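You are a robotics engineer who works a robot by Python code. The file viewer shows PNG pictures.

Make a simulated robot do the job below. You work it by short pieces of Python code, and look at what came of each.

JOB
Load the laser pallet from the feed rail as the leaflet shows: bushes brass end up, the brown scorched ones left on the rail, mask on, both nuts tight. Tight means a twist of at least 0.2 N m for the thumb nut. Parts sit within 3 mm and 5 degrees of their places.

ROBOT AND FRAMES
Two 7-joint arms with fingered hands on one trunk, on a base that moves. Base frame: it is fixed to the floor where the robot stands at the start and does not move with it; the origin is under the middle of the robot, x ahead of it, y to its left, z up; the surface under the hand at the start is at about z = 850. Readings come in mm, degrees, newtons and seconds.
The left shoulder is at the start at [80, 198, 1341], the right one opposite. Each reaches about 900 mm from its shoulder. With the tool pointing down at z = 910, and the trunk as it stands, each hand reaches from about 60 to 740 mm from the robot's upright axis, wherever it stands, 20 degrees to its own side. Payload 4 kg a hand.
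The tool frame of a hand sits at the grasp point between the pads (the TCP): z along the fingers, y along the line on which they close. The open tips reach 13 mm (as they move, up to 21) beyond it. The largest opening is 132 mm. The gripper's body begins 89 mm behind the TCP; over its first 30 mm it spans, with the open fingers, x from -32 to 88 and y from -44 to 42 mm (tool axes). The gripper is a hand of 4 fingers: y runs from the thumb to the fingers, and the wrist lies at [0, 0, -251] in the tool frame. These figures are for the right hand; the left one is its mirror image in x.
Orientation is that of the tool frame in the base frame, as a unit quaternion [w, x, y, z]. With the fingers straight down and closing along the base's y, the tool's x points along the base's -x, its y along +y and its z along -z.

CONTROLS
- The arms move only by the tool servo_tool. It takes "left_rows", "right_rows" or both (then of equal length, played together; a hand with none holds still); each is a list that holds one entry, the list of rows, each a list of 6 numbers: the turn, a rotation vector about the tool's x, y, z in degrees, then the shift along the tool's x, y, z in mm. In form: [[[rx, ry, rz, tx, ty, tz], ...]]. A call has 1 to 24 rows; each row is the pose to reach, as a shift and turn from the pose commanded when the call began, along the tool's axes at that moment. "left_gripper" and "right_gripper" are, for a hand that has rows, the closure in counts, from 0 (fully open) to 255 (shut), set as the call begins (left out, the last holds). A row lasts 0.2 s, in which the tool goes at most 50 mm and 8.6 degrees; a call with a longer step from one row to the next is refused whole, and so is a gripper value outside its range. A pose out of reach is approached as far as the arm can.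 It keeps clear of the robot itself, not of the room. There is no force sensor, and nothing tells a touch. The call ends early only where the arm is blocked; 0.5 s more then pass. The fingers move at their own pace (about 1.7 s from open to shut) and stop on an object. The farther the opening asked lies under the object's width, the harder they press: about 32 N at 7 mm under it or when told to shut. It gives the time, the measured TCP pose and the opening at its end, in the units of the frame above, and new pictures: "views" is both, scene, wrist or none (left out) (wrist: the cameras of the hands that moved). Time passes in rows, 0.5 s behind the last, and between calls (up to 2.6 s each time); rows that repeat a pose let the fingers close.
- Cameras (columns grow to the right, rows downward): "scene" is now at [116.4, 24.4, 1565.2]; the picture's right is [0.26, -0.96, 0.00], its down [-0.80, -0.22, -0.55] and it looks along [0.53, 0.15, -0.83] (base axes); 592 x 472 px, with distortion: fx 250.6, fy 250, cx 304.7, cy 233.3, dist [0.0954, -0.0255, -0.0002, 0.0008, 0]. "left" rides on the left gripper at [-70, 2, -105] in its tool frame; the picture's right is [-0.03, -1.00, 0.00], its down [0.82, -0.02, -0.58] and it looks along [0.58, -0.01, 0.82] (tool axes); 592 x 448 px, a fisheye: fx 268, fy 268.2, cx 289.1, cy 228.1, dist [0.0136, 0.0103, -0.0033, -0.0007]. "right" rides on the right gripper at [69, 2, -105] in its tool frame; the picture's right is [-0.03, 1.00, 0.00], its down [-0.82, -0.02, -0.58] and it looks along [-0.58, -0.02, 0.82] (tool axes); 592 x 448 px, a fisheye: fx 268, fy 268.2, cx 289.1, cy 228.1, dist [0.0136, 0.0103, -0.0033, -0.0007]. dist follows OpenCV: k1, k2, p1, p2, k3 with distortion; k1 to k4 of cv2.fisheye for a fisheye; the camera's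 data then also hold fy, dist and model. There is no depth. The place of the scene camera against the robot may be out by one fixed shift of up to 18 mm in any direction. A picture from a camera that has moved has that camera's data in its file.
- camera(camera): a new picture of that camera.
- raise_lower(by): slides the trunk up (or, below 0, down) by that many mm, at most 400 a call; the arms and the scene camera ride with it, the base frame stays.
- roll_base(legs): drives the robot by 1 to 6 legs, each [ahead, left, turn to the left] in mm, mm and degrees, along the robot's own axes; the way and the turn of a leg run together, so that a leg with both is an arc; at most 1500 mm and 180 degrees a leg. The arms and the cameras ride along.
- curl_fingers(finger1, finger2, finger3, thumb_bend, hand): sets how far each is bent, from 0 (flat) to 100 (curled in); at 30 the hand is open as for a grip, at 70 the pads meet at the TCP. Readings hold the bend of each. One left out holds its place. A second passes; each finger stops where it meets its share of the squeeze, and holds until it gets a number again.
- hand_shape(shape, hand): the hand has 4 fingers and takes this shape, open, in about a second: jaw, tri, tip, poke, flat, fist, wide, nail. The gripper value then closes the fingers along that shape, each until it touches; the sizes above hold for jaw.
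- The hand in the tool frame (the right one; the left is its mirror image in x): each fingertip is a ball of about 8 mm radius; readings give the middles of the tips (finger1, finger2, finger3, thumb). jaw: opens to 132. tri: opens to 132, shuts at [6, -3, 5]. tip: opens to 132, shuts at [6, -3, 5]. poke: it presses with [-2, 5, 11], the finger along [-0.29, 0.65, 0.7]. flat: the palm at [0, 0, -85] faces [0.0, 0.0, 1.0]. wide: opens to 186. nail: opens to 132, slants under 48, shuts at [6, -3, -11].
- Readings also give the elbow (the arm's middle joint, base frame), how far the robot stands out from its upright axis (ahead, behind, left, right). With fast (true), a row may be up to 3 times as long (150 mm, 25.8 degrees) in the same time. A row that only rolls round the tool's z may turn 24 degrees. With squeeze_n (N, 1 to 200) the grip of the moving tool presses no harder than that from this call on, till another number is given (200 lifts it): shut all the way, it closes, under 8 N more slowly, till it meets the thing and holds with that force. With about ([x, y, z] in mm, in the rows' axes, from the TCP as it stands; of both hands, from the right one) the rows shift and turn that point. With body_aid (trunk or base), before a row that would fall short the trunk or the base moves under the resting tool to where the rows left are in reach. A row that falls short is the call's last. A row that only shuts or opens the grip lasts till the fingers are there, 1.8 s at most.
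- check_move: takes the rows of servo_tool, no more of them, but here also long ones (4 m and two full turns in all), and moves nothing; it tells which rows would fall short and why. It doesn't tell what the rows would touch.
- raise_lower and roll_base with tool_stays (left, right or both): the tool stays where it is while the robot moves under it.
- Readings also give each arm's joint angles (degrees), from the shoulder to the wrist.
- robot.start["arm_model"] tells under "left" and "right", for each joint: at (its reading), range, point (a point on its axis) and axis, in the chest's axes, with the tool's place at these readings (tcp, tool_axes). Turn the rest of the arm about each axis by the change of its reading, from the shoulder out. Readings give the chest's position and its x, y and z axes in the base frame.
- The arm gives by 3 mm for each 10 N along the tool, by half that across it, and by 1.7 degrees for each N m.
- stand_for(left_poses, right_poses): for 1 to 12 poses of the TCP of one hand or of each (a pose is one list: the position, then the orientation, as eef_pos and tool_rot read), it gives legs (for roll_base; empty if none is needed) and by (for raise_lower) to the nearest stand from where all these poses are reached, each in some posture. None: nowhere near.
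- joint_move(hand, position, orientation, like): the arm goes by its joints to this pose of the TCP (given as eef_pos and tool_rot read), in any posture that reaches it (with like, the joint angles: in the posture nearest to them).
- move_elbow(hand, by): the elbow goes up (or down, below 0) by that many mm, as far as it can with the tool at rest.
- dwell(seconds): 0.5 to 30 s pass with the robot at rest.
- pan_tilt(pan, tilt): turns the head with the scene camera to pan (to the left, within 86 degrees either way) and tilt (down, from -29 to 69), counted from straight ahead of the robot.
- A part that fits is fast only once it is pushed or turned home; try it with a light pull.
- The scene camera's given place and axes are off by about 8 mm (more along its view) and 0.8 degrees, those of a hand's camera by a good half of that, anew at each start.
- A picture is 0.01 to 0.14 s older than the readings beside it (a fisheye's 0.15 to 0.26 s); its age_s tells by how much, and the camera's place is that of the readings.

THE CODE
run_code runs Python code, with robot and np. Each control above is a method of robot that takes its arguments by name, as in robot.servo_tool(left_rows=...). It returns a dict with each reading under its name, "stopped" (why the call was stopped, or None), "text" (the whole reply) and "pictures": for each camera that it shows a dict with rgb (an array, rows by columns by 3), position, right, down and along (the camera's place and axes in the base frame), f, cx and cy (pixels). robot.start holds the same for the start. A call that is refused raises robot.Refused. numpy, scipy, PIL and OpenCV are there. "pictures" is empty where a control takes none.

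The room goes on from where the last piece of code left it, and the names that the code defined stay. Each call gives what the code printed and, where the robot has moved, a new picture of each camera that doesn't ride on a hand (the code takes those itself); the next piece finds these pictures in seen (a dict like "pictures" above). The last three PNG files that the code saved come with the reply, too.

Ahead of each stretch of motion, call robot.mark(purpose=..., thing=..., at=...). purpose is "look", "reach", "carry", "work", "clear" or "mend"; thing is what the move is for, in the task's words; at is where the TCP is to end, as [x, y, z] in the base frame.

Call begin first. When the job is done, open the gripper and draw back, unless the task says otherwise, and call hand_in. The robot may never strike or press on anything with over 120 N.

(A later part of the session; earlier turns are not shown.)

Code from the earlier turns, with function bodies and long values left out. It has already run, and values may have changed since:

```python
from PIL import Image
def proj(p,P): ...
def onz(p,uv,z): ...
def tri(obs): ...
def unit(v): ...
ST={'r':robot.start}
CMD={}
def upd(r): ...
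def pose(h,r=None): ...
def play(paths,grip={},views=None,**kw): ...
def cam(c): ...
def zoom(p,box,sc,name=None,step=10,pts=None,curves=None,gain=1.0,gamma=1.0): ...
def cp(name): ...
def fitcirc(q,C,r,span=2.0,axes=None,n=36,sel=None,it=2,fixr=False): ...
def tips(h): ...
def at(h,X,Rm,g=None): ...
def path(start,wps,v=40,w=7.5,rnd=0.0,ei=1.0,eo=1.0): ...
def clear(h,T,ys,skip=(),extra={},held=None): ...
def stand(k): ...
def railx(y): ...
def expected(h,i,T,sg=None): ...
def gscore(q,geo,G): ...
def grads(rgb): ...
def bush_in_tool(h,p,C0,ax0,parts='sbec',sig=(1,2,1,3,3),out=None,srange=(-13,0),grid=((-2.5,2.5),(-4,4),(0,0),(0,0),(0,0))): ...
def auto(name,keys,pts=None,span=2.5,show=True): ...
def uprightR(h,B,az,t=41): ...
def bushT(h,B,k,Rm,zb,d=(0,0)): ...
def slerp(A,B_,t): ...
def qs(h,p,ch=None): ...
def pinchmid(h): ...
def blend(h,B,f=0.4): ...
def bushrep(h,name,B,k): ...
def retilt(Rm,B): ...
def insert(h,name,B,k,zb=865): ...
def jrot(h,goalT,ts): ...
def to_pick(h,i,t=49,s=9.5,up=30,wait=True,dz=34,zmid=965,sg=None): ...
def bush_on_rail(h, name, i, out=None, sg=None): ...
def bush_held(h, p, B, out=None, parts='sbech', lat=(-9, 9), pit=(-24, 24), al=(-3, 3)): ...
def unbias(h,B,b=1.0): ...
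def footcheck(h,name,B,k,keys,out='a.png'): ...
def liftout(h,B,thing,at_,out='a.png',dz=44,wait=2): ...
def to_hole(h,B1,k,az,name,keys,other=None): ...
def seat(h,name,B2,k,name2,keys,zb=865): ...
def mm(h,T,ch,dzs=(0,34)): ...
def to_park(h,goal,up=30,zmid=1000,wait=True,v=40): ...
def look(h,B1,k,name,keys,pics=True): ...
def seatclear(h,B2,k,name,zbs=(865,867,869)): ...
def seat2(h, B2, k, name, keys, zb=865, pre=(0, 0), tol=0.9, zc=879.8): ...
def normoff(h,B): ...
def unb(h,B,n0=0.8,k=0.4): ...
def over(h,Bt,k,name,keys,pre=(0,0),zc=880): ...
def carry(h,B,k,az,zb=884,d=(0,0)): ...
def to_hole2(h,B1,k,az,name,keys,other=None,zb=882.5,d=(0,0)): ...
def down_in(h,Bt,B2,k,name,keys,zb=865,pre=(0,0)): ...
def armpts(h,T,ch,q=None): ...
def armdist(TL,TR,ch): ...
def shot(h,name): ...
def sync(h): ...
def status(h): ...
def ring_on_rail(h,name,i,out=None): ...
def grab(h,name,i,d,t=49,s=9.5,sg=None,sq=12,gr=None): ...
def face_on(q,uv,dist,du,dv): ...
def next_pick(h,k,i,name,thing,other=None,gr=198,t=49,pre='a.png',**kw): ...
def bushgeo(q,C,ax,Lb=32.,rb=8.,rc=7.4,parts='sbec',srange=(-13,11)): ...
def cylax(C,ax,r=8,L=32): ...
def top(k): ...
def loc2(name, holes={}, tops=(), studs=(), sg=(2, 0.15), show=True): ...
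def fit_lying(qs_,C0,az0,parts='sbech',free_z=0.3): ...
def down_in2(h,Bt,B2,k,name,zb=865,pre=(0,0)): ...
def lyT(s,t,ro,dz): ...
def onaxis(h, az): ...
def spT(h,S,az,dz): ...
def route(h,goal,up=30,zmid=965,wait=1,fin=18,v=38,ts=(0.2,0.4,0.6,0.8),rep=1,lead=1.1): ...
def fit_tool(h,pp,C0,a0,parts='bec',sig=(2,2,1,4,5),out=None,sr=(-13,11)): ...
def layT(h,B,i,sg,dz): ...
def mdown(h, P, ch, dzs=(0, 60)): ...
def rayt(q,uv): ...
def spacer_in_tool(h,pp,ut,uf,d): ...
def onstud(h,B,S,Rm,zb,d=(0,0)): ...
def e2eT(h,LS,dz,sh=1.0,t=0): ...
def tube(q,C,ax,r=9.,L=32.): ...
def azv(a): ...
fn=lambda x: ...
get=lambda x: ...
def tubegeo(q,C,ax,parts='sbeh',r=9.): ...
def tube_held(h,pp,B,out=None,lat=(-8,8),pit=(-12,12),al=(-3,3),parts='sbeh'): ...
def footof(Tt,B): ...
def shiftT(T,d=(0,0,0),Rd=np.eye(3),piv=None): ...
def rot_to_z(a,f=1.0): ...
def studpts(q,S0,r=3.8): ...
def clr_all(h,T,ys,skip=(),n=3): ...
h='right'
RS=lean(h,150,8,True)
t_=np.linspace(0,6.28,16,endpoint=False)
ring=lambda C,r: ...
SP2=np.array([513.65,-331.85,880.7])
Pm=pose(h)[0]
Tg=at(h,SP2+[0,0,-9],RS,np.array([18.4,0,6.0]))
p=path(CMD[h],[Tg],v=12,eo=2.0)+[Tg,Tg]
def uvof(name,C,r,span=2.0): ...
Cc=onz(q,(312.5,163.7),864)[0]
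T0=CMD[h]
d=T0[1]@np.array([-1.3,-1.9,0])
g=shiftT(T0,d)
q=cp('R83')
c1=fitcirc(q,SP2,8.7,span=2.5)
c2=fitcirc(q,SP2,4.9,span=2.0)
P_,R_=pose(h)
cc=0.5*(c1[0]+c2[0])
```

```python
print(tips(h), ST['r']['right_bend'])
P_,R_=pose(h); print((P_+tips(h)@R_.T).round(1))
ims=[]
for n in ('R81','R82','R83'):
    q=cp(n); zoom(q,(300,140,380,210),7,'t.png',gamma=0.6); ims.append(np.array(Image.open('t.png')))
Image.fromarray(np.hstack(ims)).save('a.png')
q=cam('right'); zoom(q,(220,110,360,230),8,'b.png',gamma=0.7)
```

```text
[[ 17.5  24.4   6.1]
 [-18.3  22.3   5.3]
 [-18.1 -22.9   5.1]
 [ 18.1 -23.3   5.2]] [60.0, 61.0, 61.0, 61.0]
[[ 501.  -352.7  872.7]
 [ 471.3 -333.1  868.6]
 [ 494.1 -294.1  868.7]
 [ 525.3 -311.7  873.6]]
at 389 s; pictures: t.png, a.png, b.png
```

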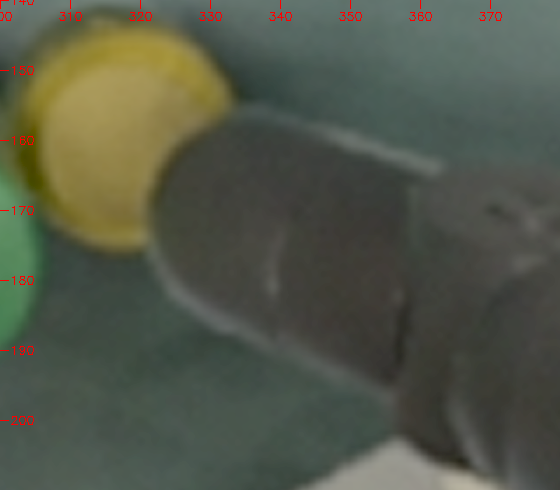

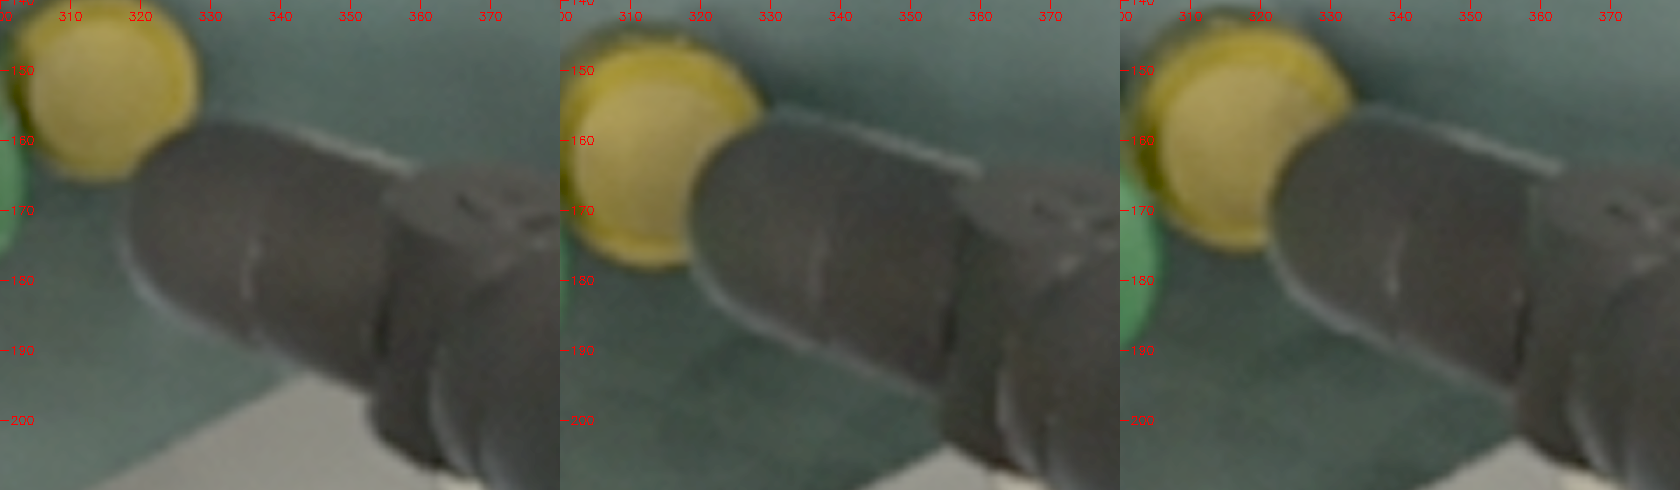

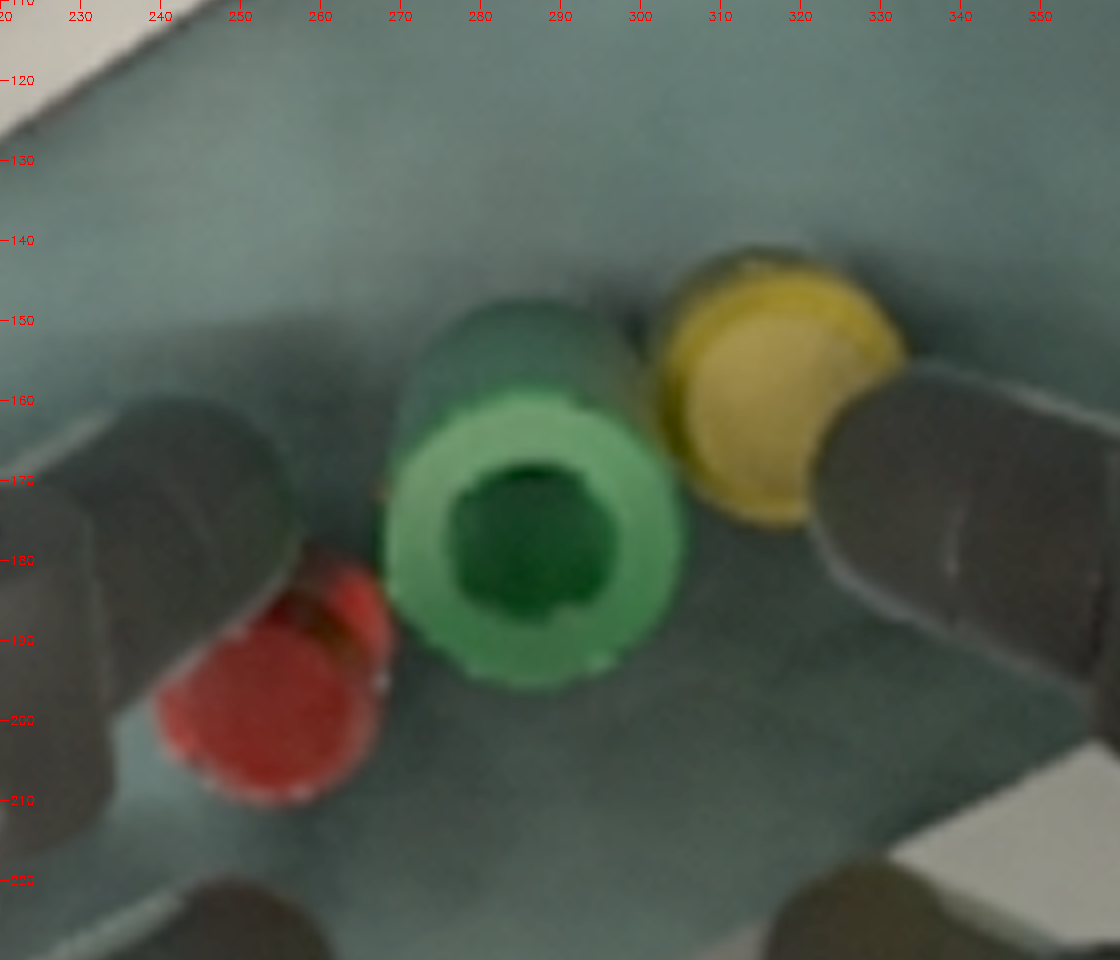

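```python
T0=CMD[h]
d=T0[1]@np.array([-0.4,0,0]); d[2]=1.0
g=shiftT(T0,d)
play({h:[g,g]},squeeze_n=12)
print(tips(h))
r=robot.curl_fingers(finger1=70,thumb_bend=66,hand=h); upd(r); status(h); print(tips(h))
shot(h,'R84'); q=cp('R84')
c1=fitcirc(q,SP2,8.7,span=2.5); c2=fitcirc(q,SP2,4.9,span=2.0); print(c1,c2)
P_,R_=pose(h); cc=0.5*(c1[0]+c2[0]); print('top centre in tool',(R_.T@(cc-P_)).round(2).tolist(), (P_+tips(h)@R_.T).round(1))
zoom(q,(220,110,360,230),8,'a.png',pts=proj(q,np.vstack([ring(c2[0],4.7),ring(c2[0],9),ring(c2[0]-[0,0,32],9)])),gamma=0.7)
```

```text
right t 389.8 P [ 496.3 -321.   877.3] err [-0.3 -1.2  0. ] rot err [-0.1  0.1 -0.1] gap 29.0 q [  44.8  -21.2   28.2   92.3  145.7  111.6 -141.6] stopped None
[[ 18.2  20.3   5.1]
 [-18.3  22.3   5.3]
 [-18.1 -22.9   5.1]
 [ 18.1 -23.3   5.2]]
right t 391.1 P [ 496.4 -321.   878.6] err [-0.2 -1.2  1.3] rot err [-0.5  0.  -0.1] gap 15.1 q [  44.8  -21.4   28.4   92.6  145.4  111.7 -141.6] stopped None
[[ 18.5  15.9   6.7]
 [-18.3  22.3   5.3]
 [-18.1 -22.9   5.1]
 [ 17.7 -14.5   6.3]]
(array([ 513. , -332.5,  880.7]), 8.596353058205352, 0.10841407593064906) (array([ 513.3, -332.4,  880.7]), 4.728668868339531, 0.15572105450361895)
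top centre in tool [20.34, 1.49, 0.82] [[ 505.1 -344.4  874.7]
 [ 470.2 -331.6  870.9]
 [ 493.  -292.6  870.8]
 [ 519.6 -317.7  874.8]]
at 391 s; pictures: scene, a.png
```

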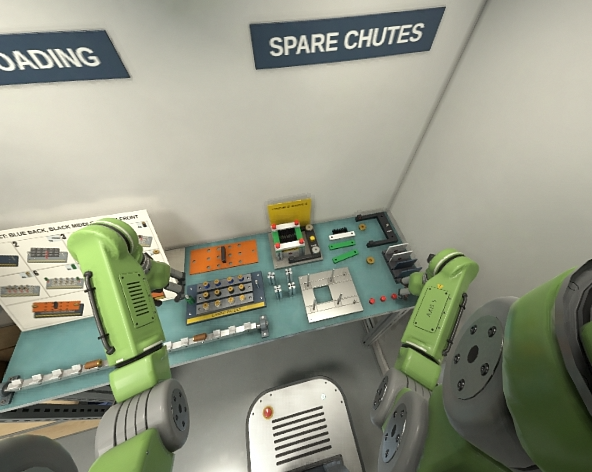

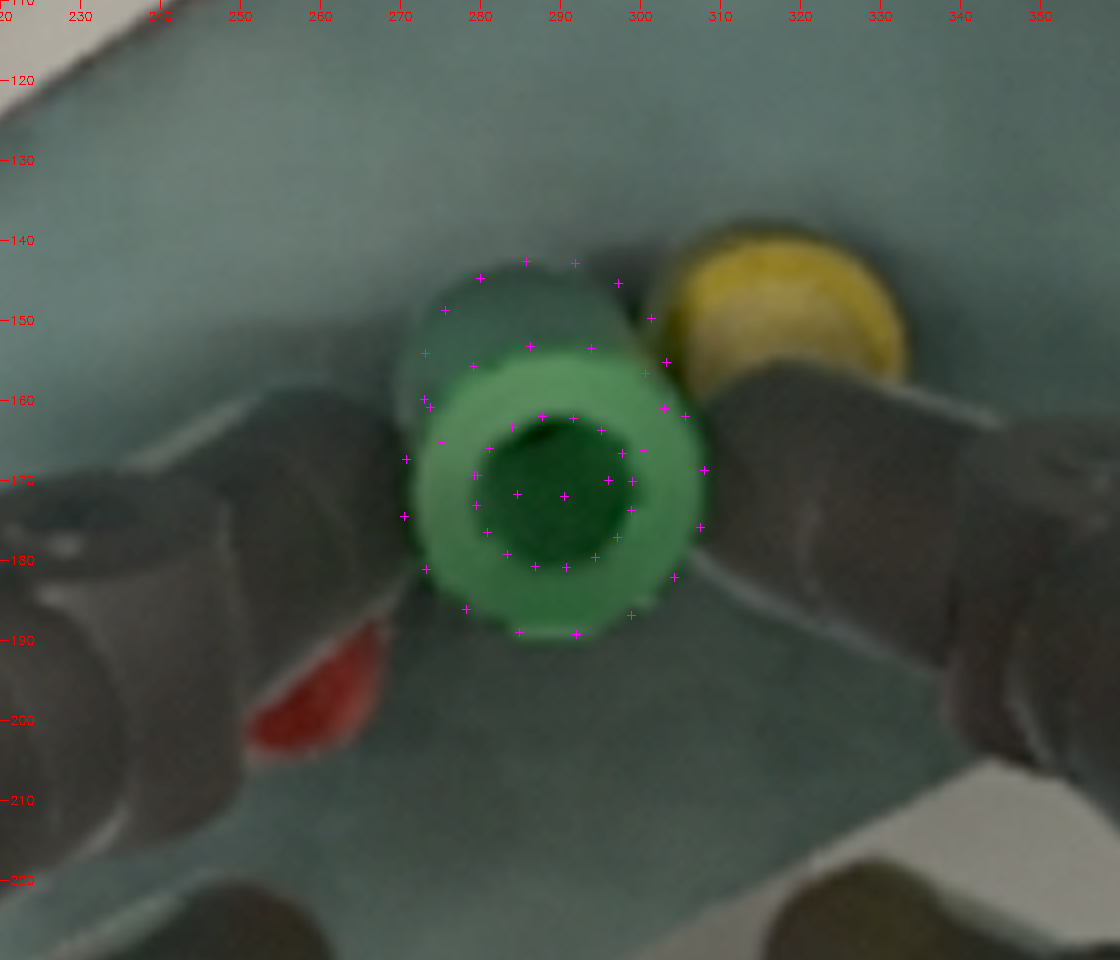

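```python
robot.mark(purpose='carry',thing='second green spacer',at=[622,167,906])
T0=CMD[h]
play({h:[shiftT(T0,(0.3,0.5,2)),shiftT(T0,(0.6,1.0,5)),shiftT(T0,(0.6,1.0,5))]})
def topfit(name,C0=None):
    shot(h,name); q=cp(name); P_,R_=pose(h)
    C0=P_+R_@np.array([20.3,1.0,0.8]) if C0 is None else C0
    c1=fitcirc(q,C0,8.7,span=2.5); c2=fitcirc(q,C0,4.9,span=2.0)
    print(name,'outer',(R_.T@(c1[0]-P_)).round(2).tolist(),round(c1[1],2),'bore',(R_.T@(c2[0]-P_)).round(2).tolist(),round(c2[1],2),tips(h)[[0,3]].tolist(),ST['r']['time_s'])
    return q
q1=topfit('R85')
r=robot.dwell(seconds=1.0); upd(r)
q2=topfit('R86')
zoom(q1,(240,120,340,210),8,'t.png',gamma=0.7); a_=np.array(Image.open('t.png')); zoom(q2,(240,120,340,210),8,'t.png',gamma=0.7); b_=np.array(Image.open('t.png'))
Image.fromarray(np.hstack([a_,b_])).save('a.png')
```

```text
right t 392.5 P [ 496.4 -319.1  883.1] err [-0.8 -0.3  0.8] rot err [-0.1  0.1  0. ] gap 15.1 q [  44.5  -21.7   28.9   92.9  145.   112.9 -142. ] stopped None
R85 outer [22.49, 1.23, 1.11] 8.4 bore [20.16, 0.32, 0.78] 6.34 [[18.2, 16.8, 9.0], [18.7, -14.5, 5.0]] 392.5
R86 outer [22.07, 1.65, 1.05] 8.25 bore [22.76, 2.03, 1.15] 4.46 [[18.6, 15.5, 8.9], [19.0, -14.6, 1.9]] 393.5
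at 394 s; pictures: scene, t.png, a.png
```

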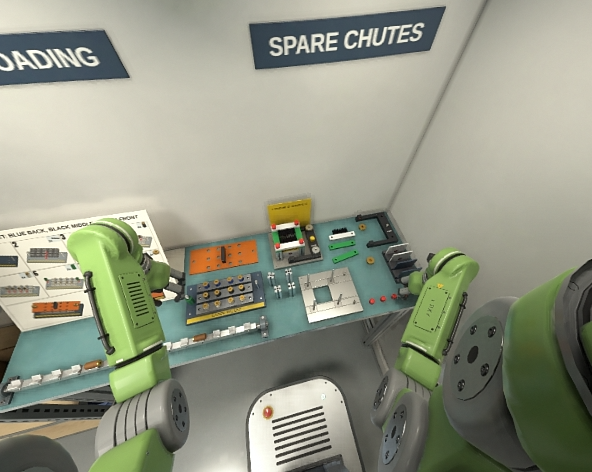

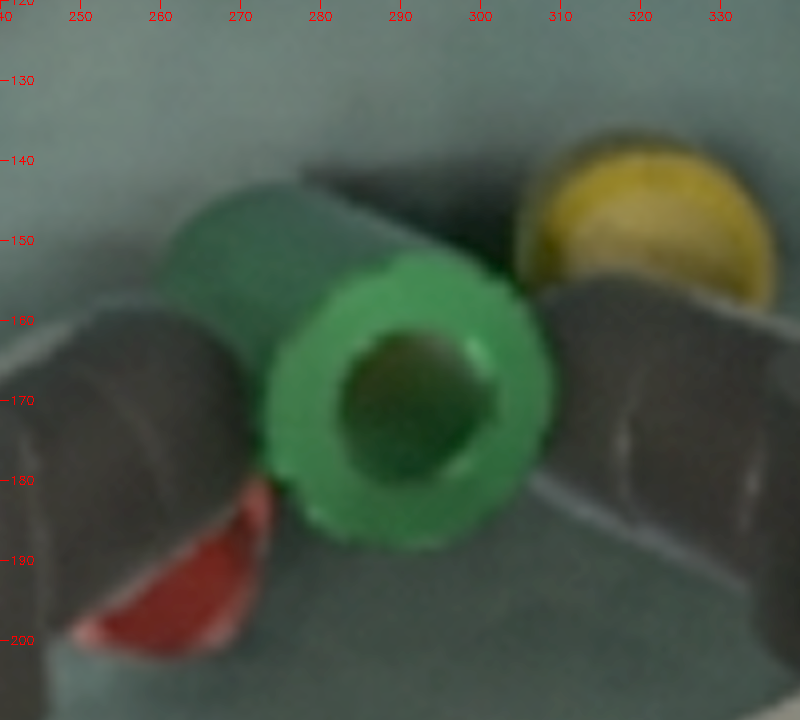

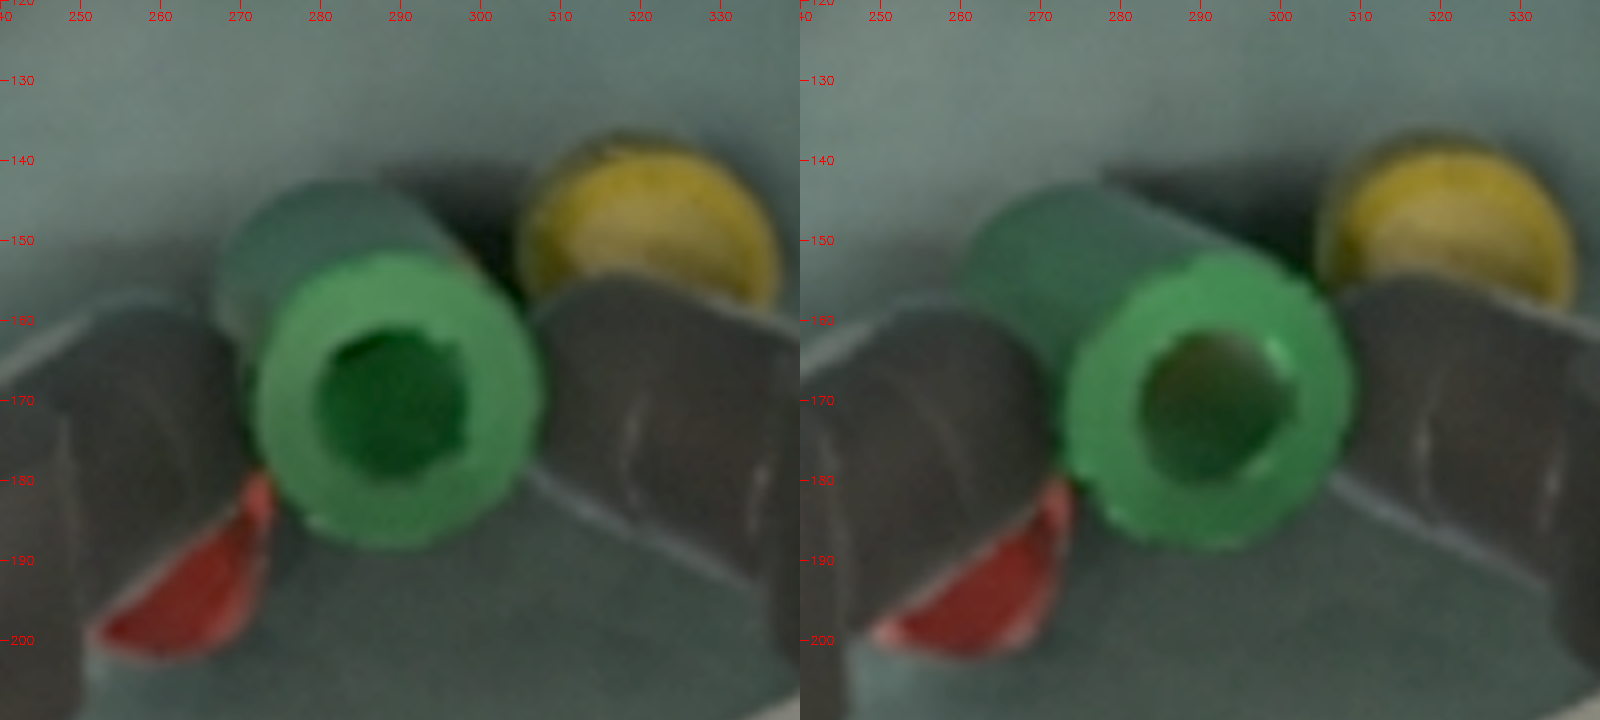

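```python
shot(h,'R87'); q=cp('R87')
r=robot.camera(camera='right'); 
print({k:v for k,v in r.items() if k not in ('pictures','text')})
zoom(q,(220,110,360,230),8,'a.png',gamma=0.7)
```

```text
{'stopped': None, 'taken': ''}
at 394 s; pictures: a.png
```

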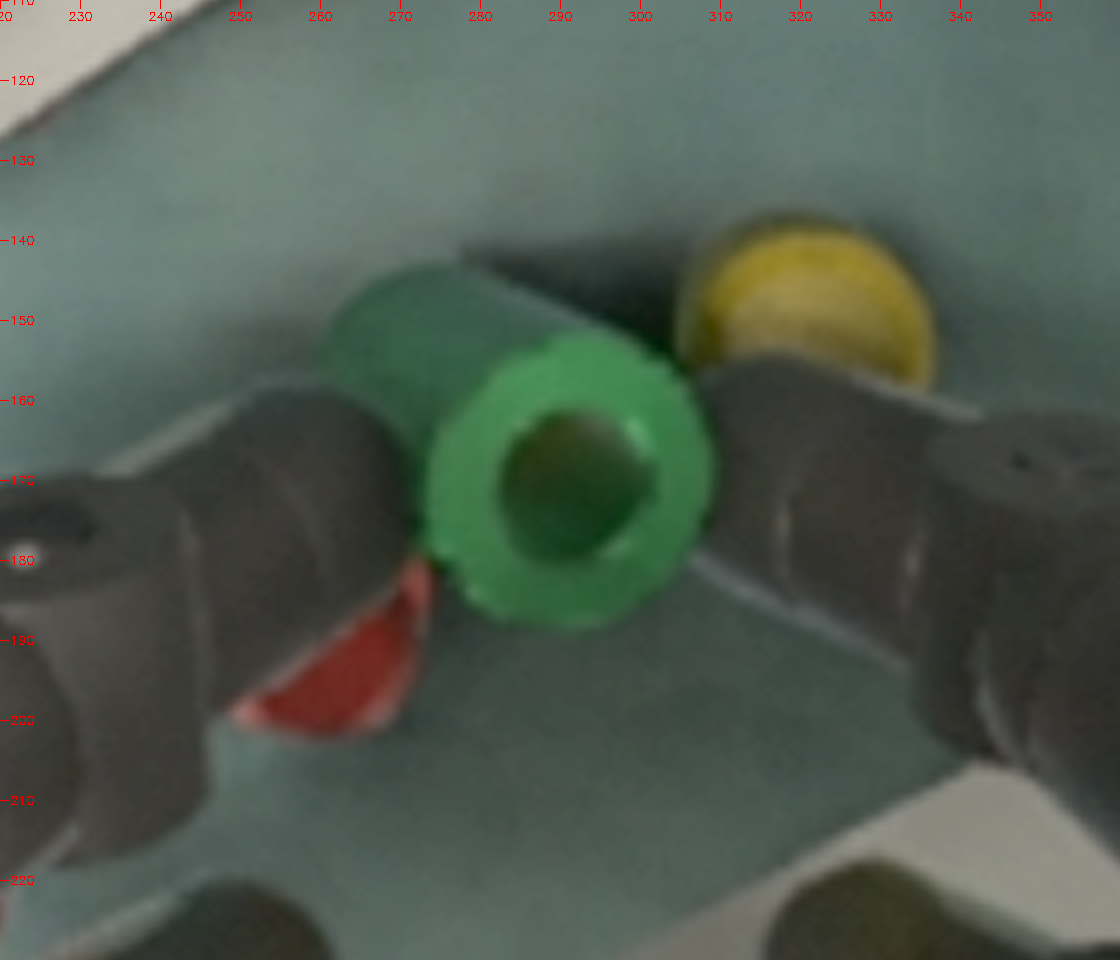

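```python
q=cp('R87'); P_,R_=pose(h)
from scipy.optimize import least_squares as LSQ
def ringat(C,a,r,ts):
    u=unit(np.cross(a,[0,1,0.3])); v=np.cross(a,u)
    return C+r*(np.outer(np.cos(ts),u)+np.outer(np.sin(ts),v))
tt=np.linspace(0,2*np.pi,360)
top_o=np.array([[430,490],[440,425],[490,372],[600,335],[680,375],[716,470],[690,560],[640,612],[560,630],[470,595]])/8+[220,110]-0.5+0.0625
foot=np.array([[330,340],[350,297],[390,270],[440,261]])/8+[220,110]-0.5+0.0625
def res(x):
    C=x[:3]; a=unit(np.array([x[3],x[4],1.]))
    A=proj(q,ringat(C,a,8.7,tt)); B=proj(q,ringat(C-32*a,a,8.8,tt))
    r1=[np.linalg.norm(A-u,axis=1).min() for u in top_o]; r2=[np.linalg.norm(B-u,axis=1).min() for u in foot]
    return np.r_[r1,r2,(C[2]-885.0)*0.4]
s=LSQ(res,[514.5,-331.5,885,-0.15,-0.25],diff_step=None,x_scale=[1,1,1,.03,.03]); x=s.x
Ct=x[:3]; a=unit(np.array([x[3],x[4],1.])); Ft=Ct-32*a
print(Ct.round(1),a.round(3).tolist(),'tilt',np.degrees(np.arccos(a[2])).round(1),'foot',Ft.round(1),'low',(Ft[2]-9*np.hypot(a[0],a[1])).round(1),np.abs(s.fun).max())
tw=P_+tips(h)@R_.T
for i in (0,3): print(tw[i].round(1),'depth',((Ct-tw[i])@a).round(1),'radial',np.linalg.norm(np.cross(tw[i]-Ct,a)).round(1))
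zoom(q,(220,110,360,230),8,'a.png',gamma=0.7,pts=proj(q,np.vstack([ringat(Ct,a,8.7,t_),ringat(Ft,a,8.8,t_)])))
for n in ('R80','R81'):
    print([onz(cp(n),uv,865.3)[0].round(1).tolist() for uv in ({'R80':[(284.3,161.5),(267.3,193)],'R81':[(260,185)]}[n])])
```

```text
[ 516.  -332.8  887.5] [-0.134, -0.247, 0.96] tilt 16.3 foot [ 520.3 -324.9  856.8] low 854.2 0.9857100642911064
[ 505.9 -342.5  876.7] depth 6.6 radial 16.4
[ 520.4 -316.1  883.6] depth 8.4 radial 15.6
[[509.2, -306.5, 865.3], [509.3, -269.6, 865.3]]
[[509.2, -308.7, 865.3]]
at 394 s; pictures: a.png
```

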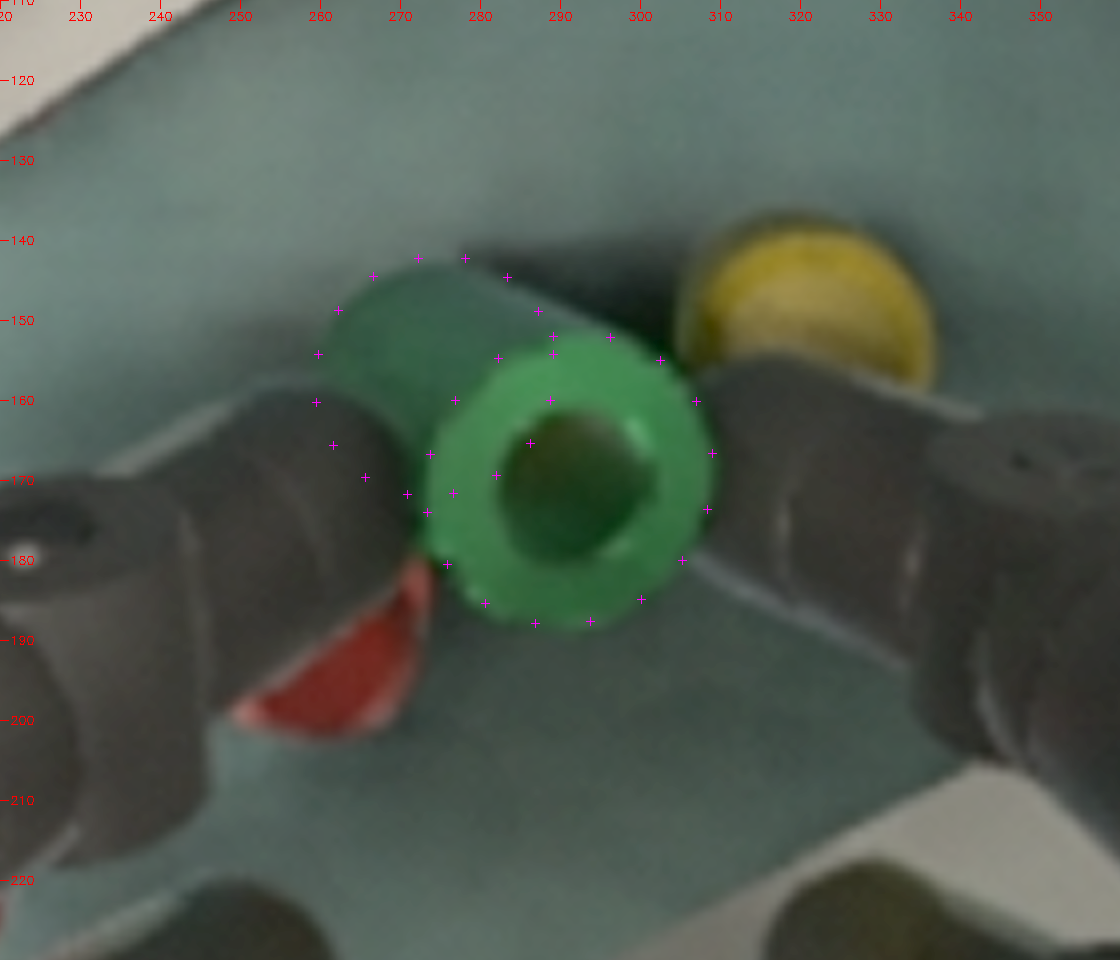

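```python
robot.mark(purpose='mend',thing='second green spacer',at=[511,-316,877])
T0=CMD[h]
ds=[(5,-1,-0.5),(10.5,-2.5,-2.5),(12,-1,-4.8),(13.5,1.5,-5.8),(14.8,3.5,-6.2),(14.8,3.5,-6.2)]
play({h:[shiftT(T0,d) for d in ds]})
q=topfit('R88')
zoom(q,(220,110,360,230),8,'a.png',gamma=0.7)
```

```text
right t 395.1 P [ 511.2 -315.9  877. ] err [-0.8 -0.6  0.9] rot err [-0.2 -0.  -0.1] gap 14.3 q [  42.2  -19.6   27.9   91.   145.4  111.4 -139. ] stopped None
R88 outer [20.56, 1.08, 0.84] 8.72 bore [20.6, 0.93, 0.84] 5.18 [[18.6, 15.5, 8.9], [18.4, -14.6, 5.4]] 395.1
at 395 s; pictures: scene, a.png
```

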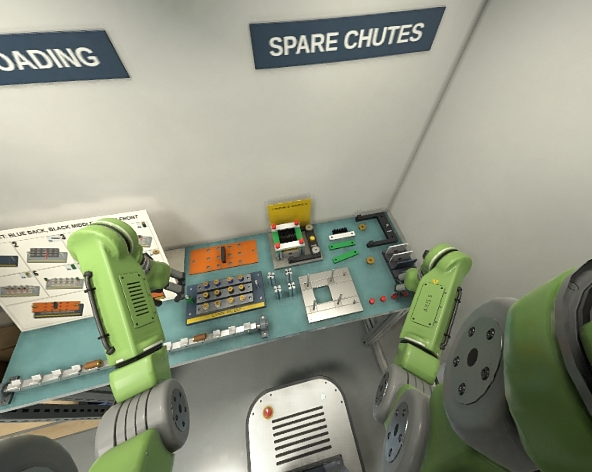

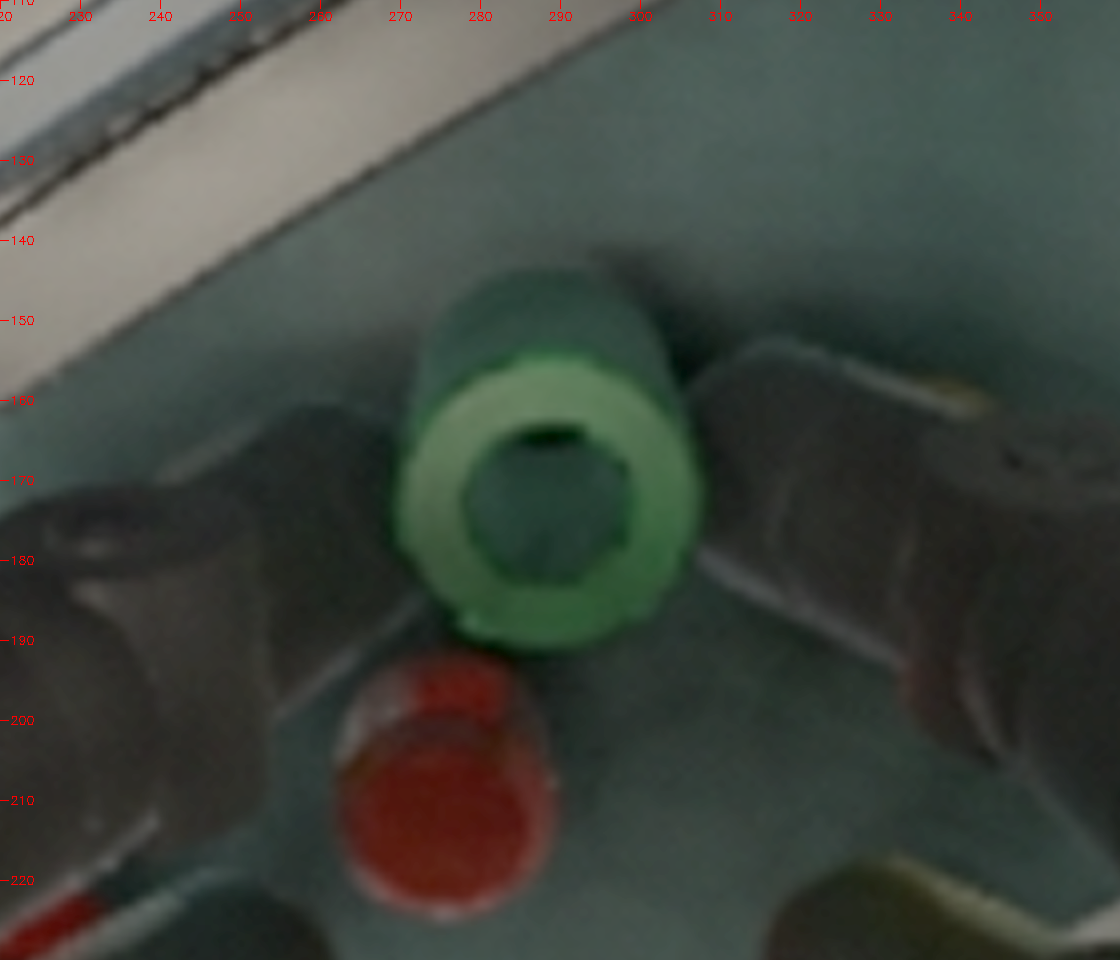

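```python
T0=CMD[h]
play({h:[T0,T0]},grip={h:201})
shot(h,'R89'); q=cp('R89'); P_,R_=pose(h)
C0=onz(q,(288.5,172.5),880.7)[0]
c1=fitcirc(q,C0,8.7,span=2.5); c2=fitcirc(q,C0,4.9,span=2.0); print(c1,c2)
cc=0.5*(c1[0]+c2[0]); print('top centre in tool',(R_.T@(cc-P_)).round(2).tolist()); print(tips(h),(P_+tips(h)@R_.T).round(1))
zoom(q,(200,110,380,250),6,'a.png',gamma=0.7,pts=proj(q,np.vstack([ring(c2[0],4.7),ring(c2[0],9),ring(c2[0]-[0,0,32],9),ring([509.2,-306.5,865.3],6.3),ring([509.3,-269.6,865.3],6.3),ring([509,-348.2,865.3],6.3)])))
```

```text
right t 396.8 P [ 510.6 -318.   878. ] err [-1.4 -2.7  1.9] rot err [-0.2  0.1 -0.1] gap 30.0 q [  42.3  -19.6   28.    91.1  145.3  111.5 -139.1] stopped None
(array([ 530.2, -326.9,  880.7]), 8.82021753935574, 0.12894562378029018) (array([ 530.3, -327.1,  880.7]), 5.181460957421182, 0.11327322800341116)
top centre in tool [21.68, -2.06, 0.32]
[[ 17.9  25.6   4.9]
 [-18.3  22.3   5.3]
 [-18.7 -25.2   5.7]
 [ 18.2 -22.4   5.9]] [[ 513.7 -349.4  875.7]
 [ 484.4 -328.6  870.3]
 [ 507.9 -287.3  869.7]
 [ 538.1 -308.1  874.6]]
at 397 s; pictures: scene, a.png
```

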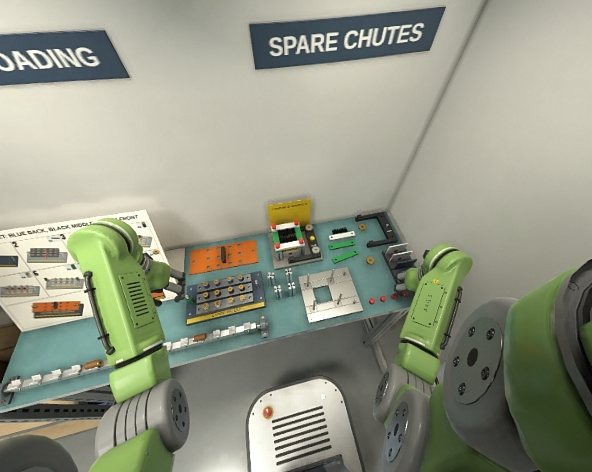

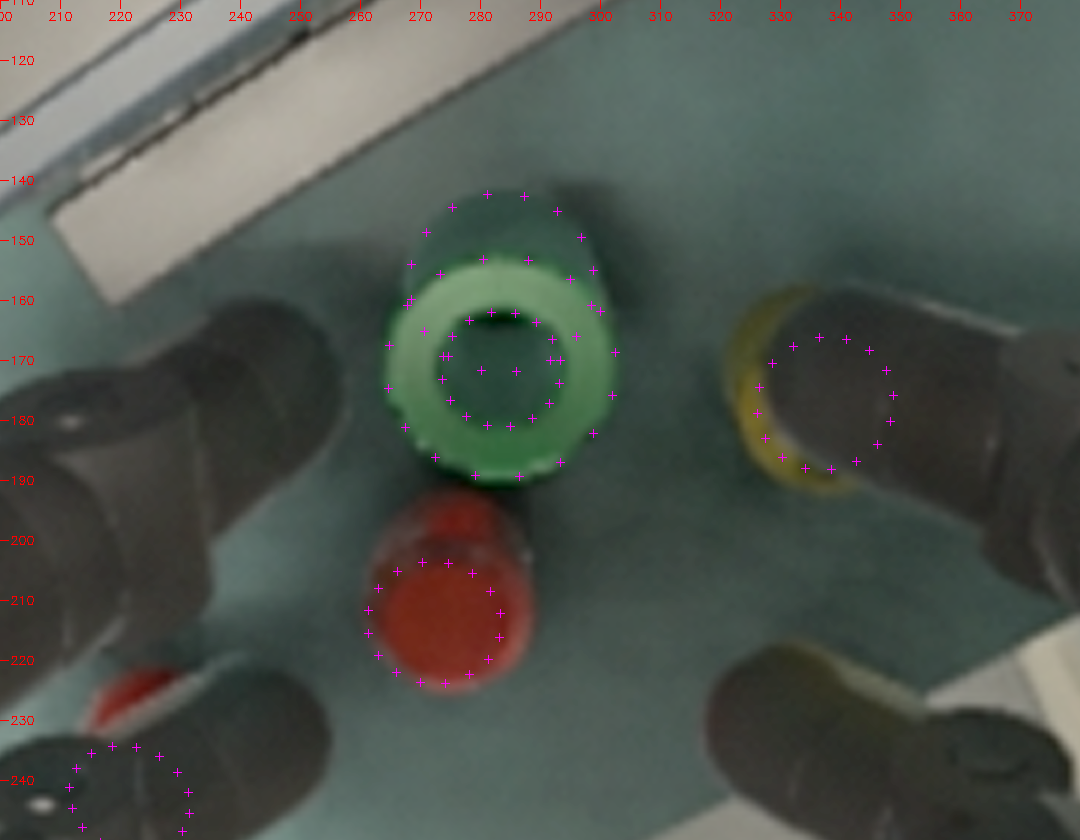

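```python
SPb=cc.copy()
r=robot.curl_fingers(finger1=62,hand=h); upd(r); print(tips(h))
P_,R_=pose(h)
Tg=at(h,SPb+[0,0,-10.5],RS,np.array([18.2,0,6.0]))
d=Tg[0]-P_; print(d)
T0=CMD[h]
# the last errors were (-1.4,-2.7,+1.9); count on half of them going away
dd=d+0.4*(P_-T0[0])
play({h:[shiftT(T0,dd*[0.8,0.8,0.3]),shiftT(T0,dd),shiftT(T0,dd),shiftT(T0,dd)]})
shot(h,'R90'); q=cp('R90'); P_,R_=pose(h)
c1=fitcirc(q,SPb,8.7,span=2.5); c2=fitcirc(q,SPb,4.9,span=2.0); print(c1,c2)
cc=0.5*(c1[0]+c2[0]); print('top centre in tool',(R_.T@(cc-P_)).round(2).tolist(),'at 10 deep',(R_.T@(cc-[0,0,10]-P_)).round(2).tolist()); print(tips(h),(P_+tips(h)@R_.T).round(1))
zoom(q,(200,110,380,250),6,'a.png',gamma=0.7,pts=proj(q,np.vstack([ring(c2[0],4.7),ring(c2[0],9),ring(c2[0]-[0,0,32],9),ring([509.2,-306.5,865.3],6.3),ring([509.3,-269.6,865.3],6.3),ring([509,-348.2,865.3],6.3)])))
```

```text
[[ 18.4  19.7   5.1]
 [-18.3  22.3   5.3]
 [-17.7 -21.1   4.8]
 [ 18.2 -22.4   5.9]]
[ 2.4 -1.5 -2.2]
right t 399.2 P [ 514.7 -316.9  874.9] err [0.5 0.2 1.1] rot err [-0.3 -0.1  0. ] gap 28.3 q [  42.   -18.9   27.5   90.2  145.7  110.7 -138.5] stopped None
(array([ 531.3, -325.8,  880.7]), 8.698682022131486, 0.10465950109965047) (array([ 531.4, -325.8,  880.7]), 5.152101185290566, 0.09940656789189256)
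top centre in tool [19.53, -0.63, -3.04] at 10 deep [18.09, -0.66, 6.86]
[[ 17.4  20.9   5.6]
 [-18.3  22.3   5.3]
 [-17.7 -21.1   4.8]
 [ 18.2 -22.4   5.9]] [[ 519.9 -344.   871.9]
 [ 488.5 -327.6  867.1]
 [ 510.7 -290.2  867.6]
 [ 542.2 -306.9  871.6]]
at 399 s; pictures: scene, a.png
```

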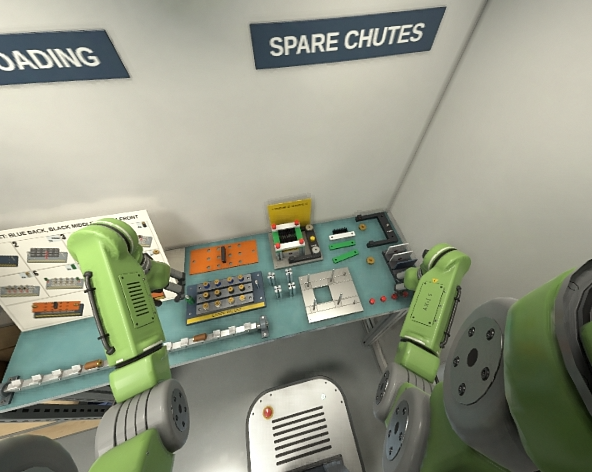

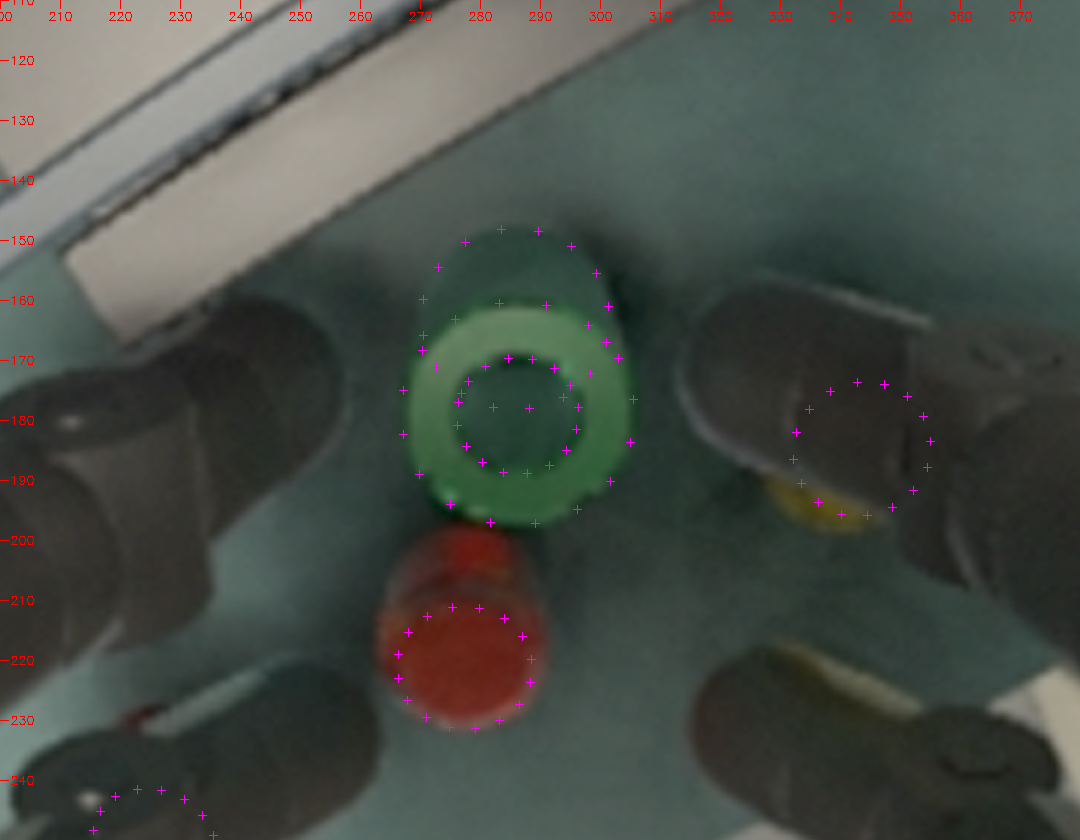

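```python
robot.mark(purpose='carry',thing='second green spacer',at=[622,167,906])
r=robot.curl_fingers(finger1=70,thumb_bend=66,hand=h); upd(r); status(h); print(tips(h))
q1=topfit('R91',SPb)
T0=CMD[h]
play({h:[T0,shiftT(T0,(0,0,1.5)),shiftT(T0,(0,0,4)),shiftT(T0,(0,0,6)),shiftT(T0,(0,0,6)),shiftT(T0,(0,0,6))]},squeeze_n=14)
q2=topfit('R92',SPb+[0,0,5])
zoom(q1,(240,120,340,210),8,'t.png',gamma=0.7); a_=np.array(Image.open('t.png')); zoom(q2,(240,120,340,210),8,'t.png',gamma=0.7); b_=np.array(Image.open('t.png'))
Image.fromarray(np.hstack([a_,b_])).save('t.png')
```

```text
right t 400.5 P [ 513.5 -317.9  873.7] err [-0.7 -0.8 -0.1] rot err [-0.1 -0.1 -0.1] gap 16.0 q [  42.2  -18.8   27.4   90.1  145.8  110.6 -138.6] stopped None
[[ 18.2  15.7   6.8]
 [-18.3  22.3   5.3]
 [-17.7 -21.1   4.8]
 [ 19.2 -15.3   5.7]]
R91 outer [20.43, 1.23, -4.16] 8.79 bore [20.74, 1.07, -4.12] 4.95 [[18.2, 15.7, 6.8], [19.2, -15.3, 5.7]] 400.5
right t 401.8 P [ 513.6 -318.1  880.5] err [-0.6 -1.   0.7] rot err [-0.1 -0.1 -0.1] gap 14.9 q [  42.2  -19.4   28.4   90.9  144.9  112.4 -139.5] stopped None
R92 outer [18.53, 0.64, -2.61] 6.78 bore [18.71, 0.03, -2.59] 6.41 [[18.5, 15.5, 8.5], [18.9, -13.9, 6.4]] 401.8
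at 402 s; pictures: scene, t.png
```

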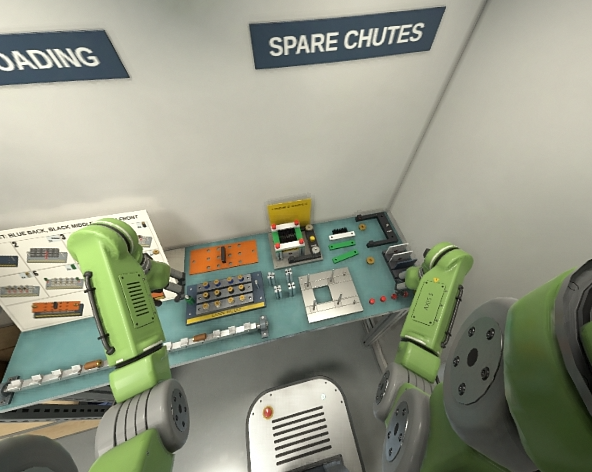

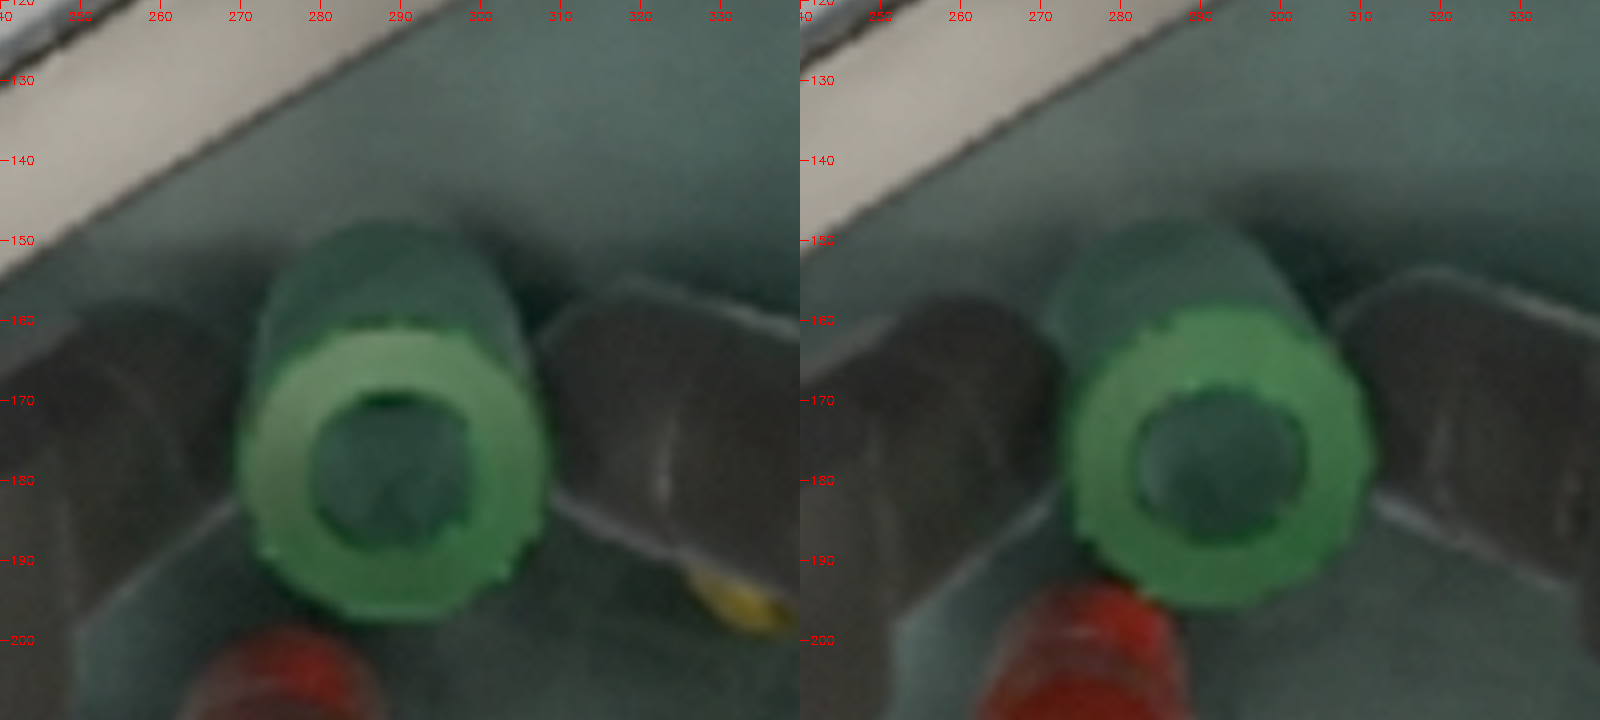

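```python
r=robot.dwell(seconds=1.0); upd(r)
q3=topfit('R93',pose(h)[0]+pose(h)[1]@np.array([20.8,2.3,-3.5]))
zoom(q2,(240,120,340,210),8,'t.png',gamma=0.7); a_=np.array(Image.open('t.png')); zoom(q3,(240,120,340,210),8,'t.png',gamma=0.7); b_=np.array(Image.open('t.png'))
Image.fromarray(np.hstack([a_,b_])).save('t.png')
```

```text
R93 outer [20.29, 2.76, -3.57] 8.8 bore [20.02, 2.49, -3.61] 5.13 [[18.5, 15.5, 8.5], [18.9, -13.9, 6.4]] 402.8
at 403 s; pictures: scene, t.png
```

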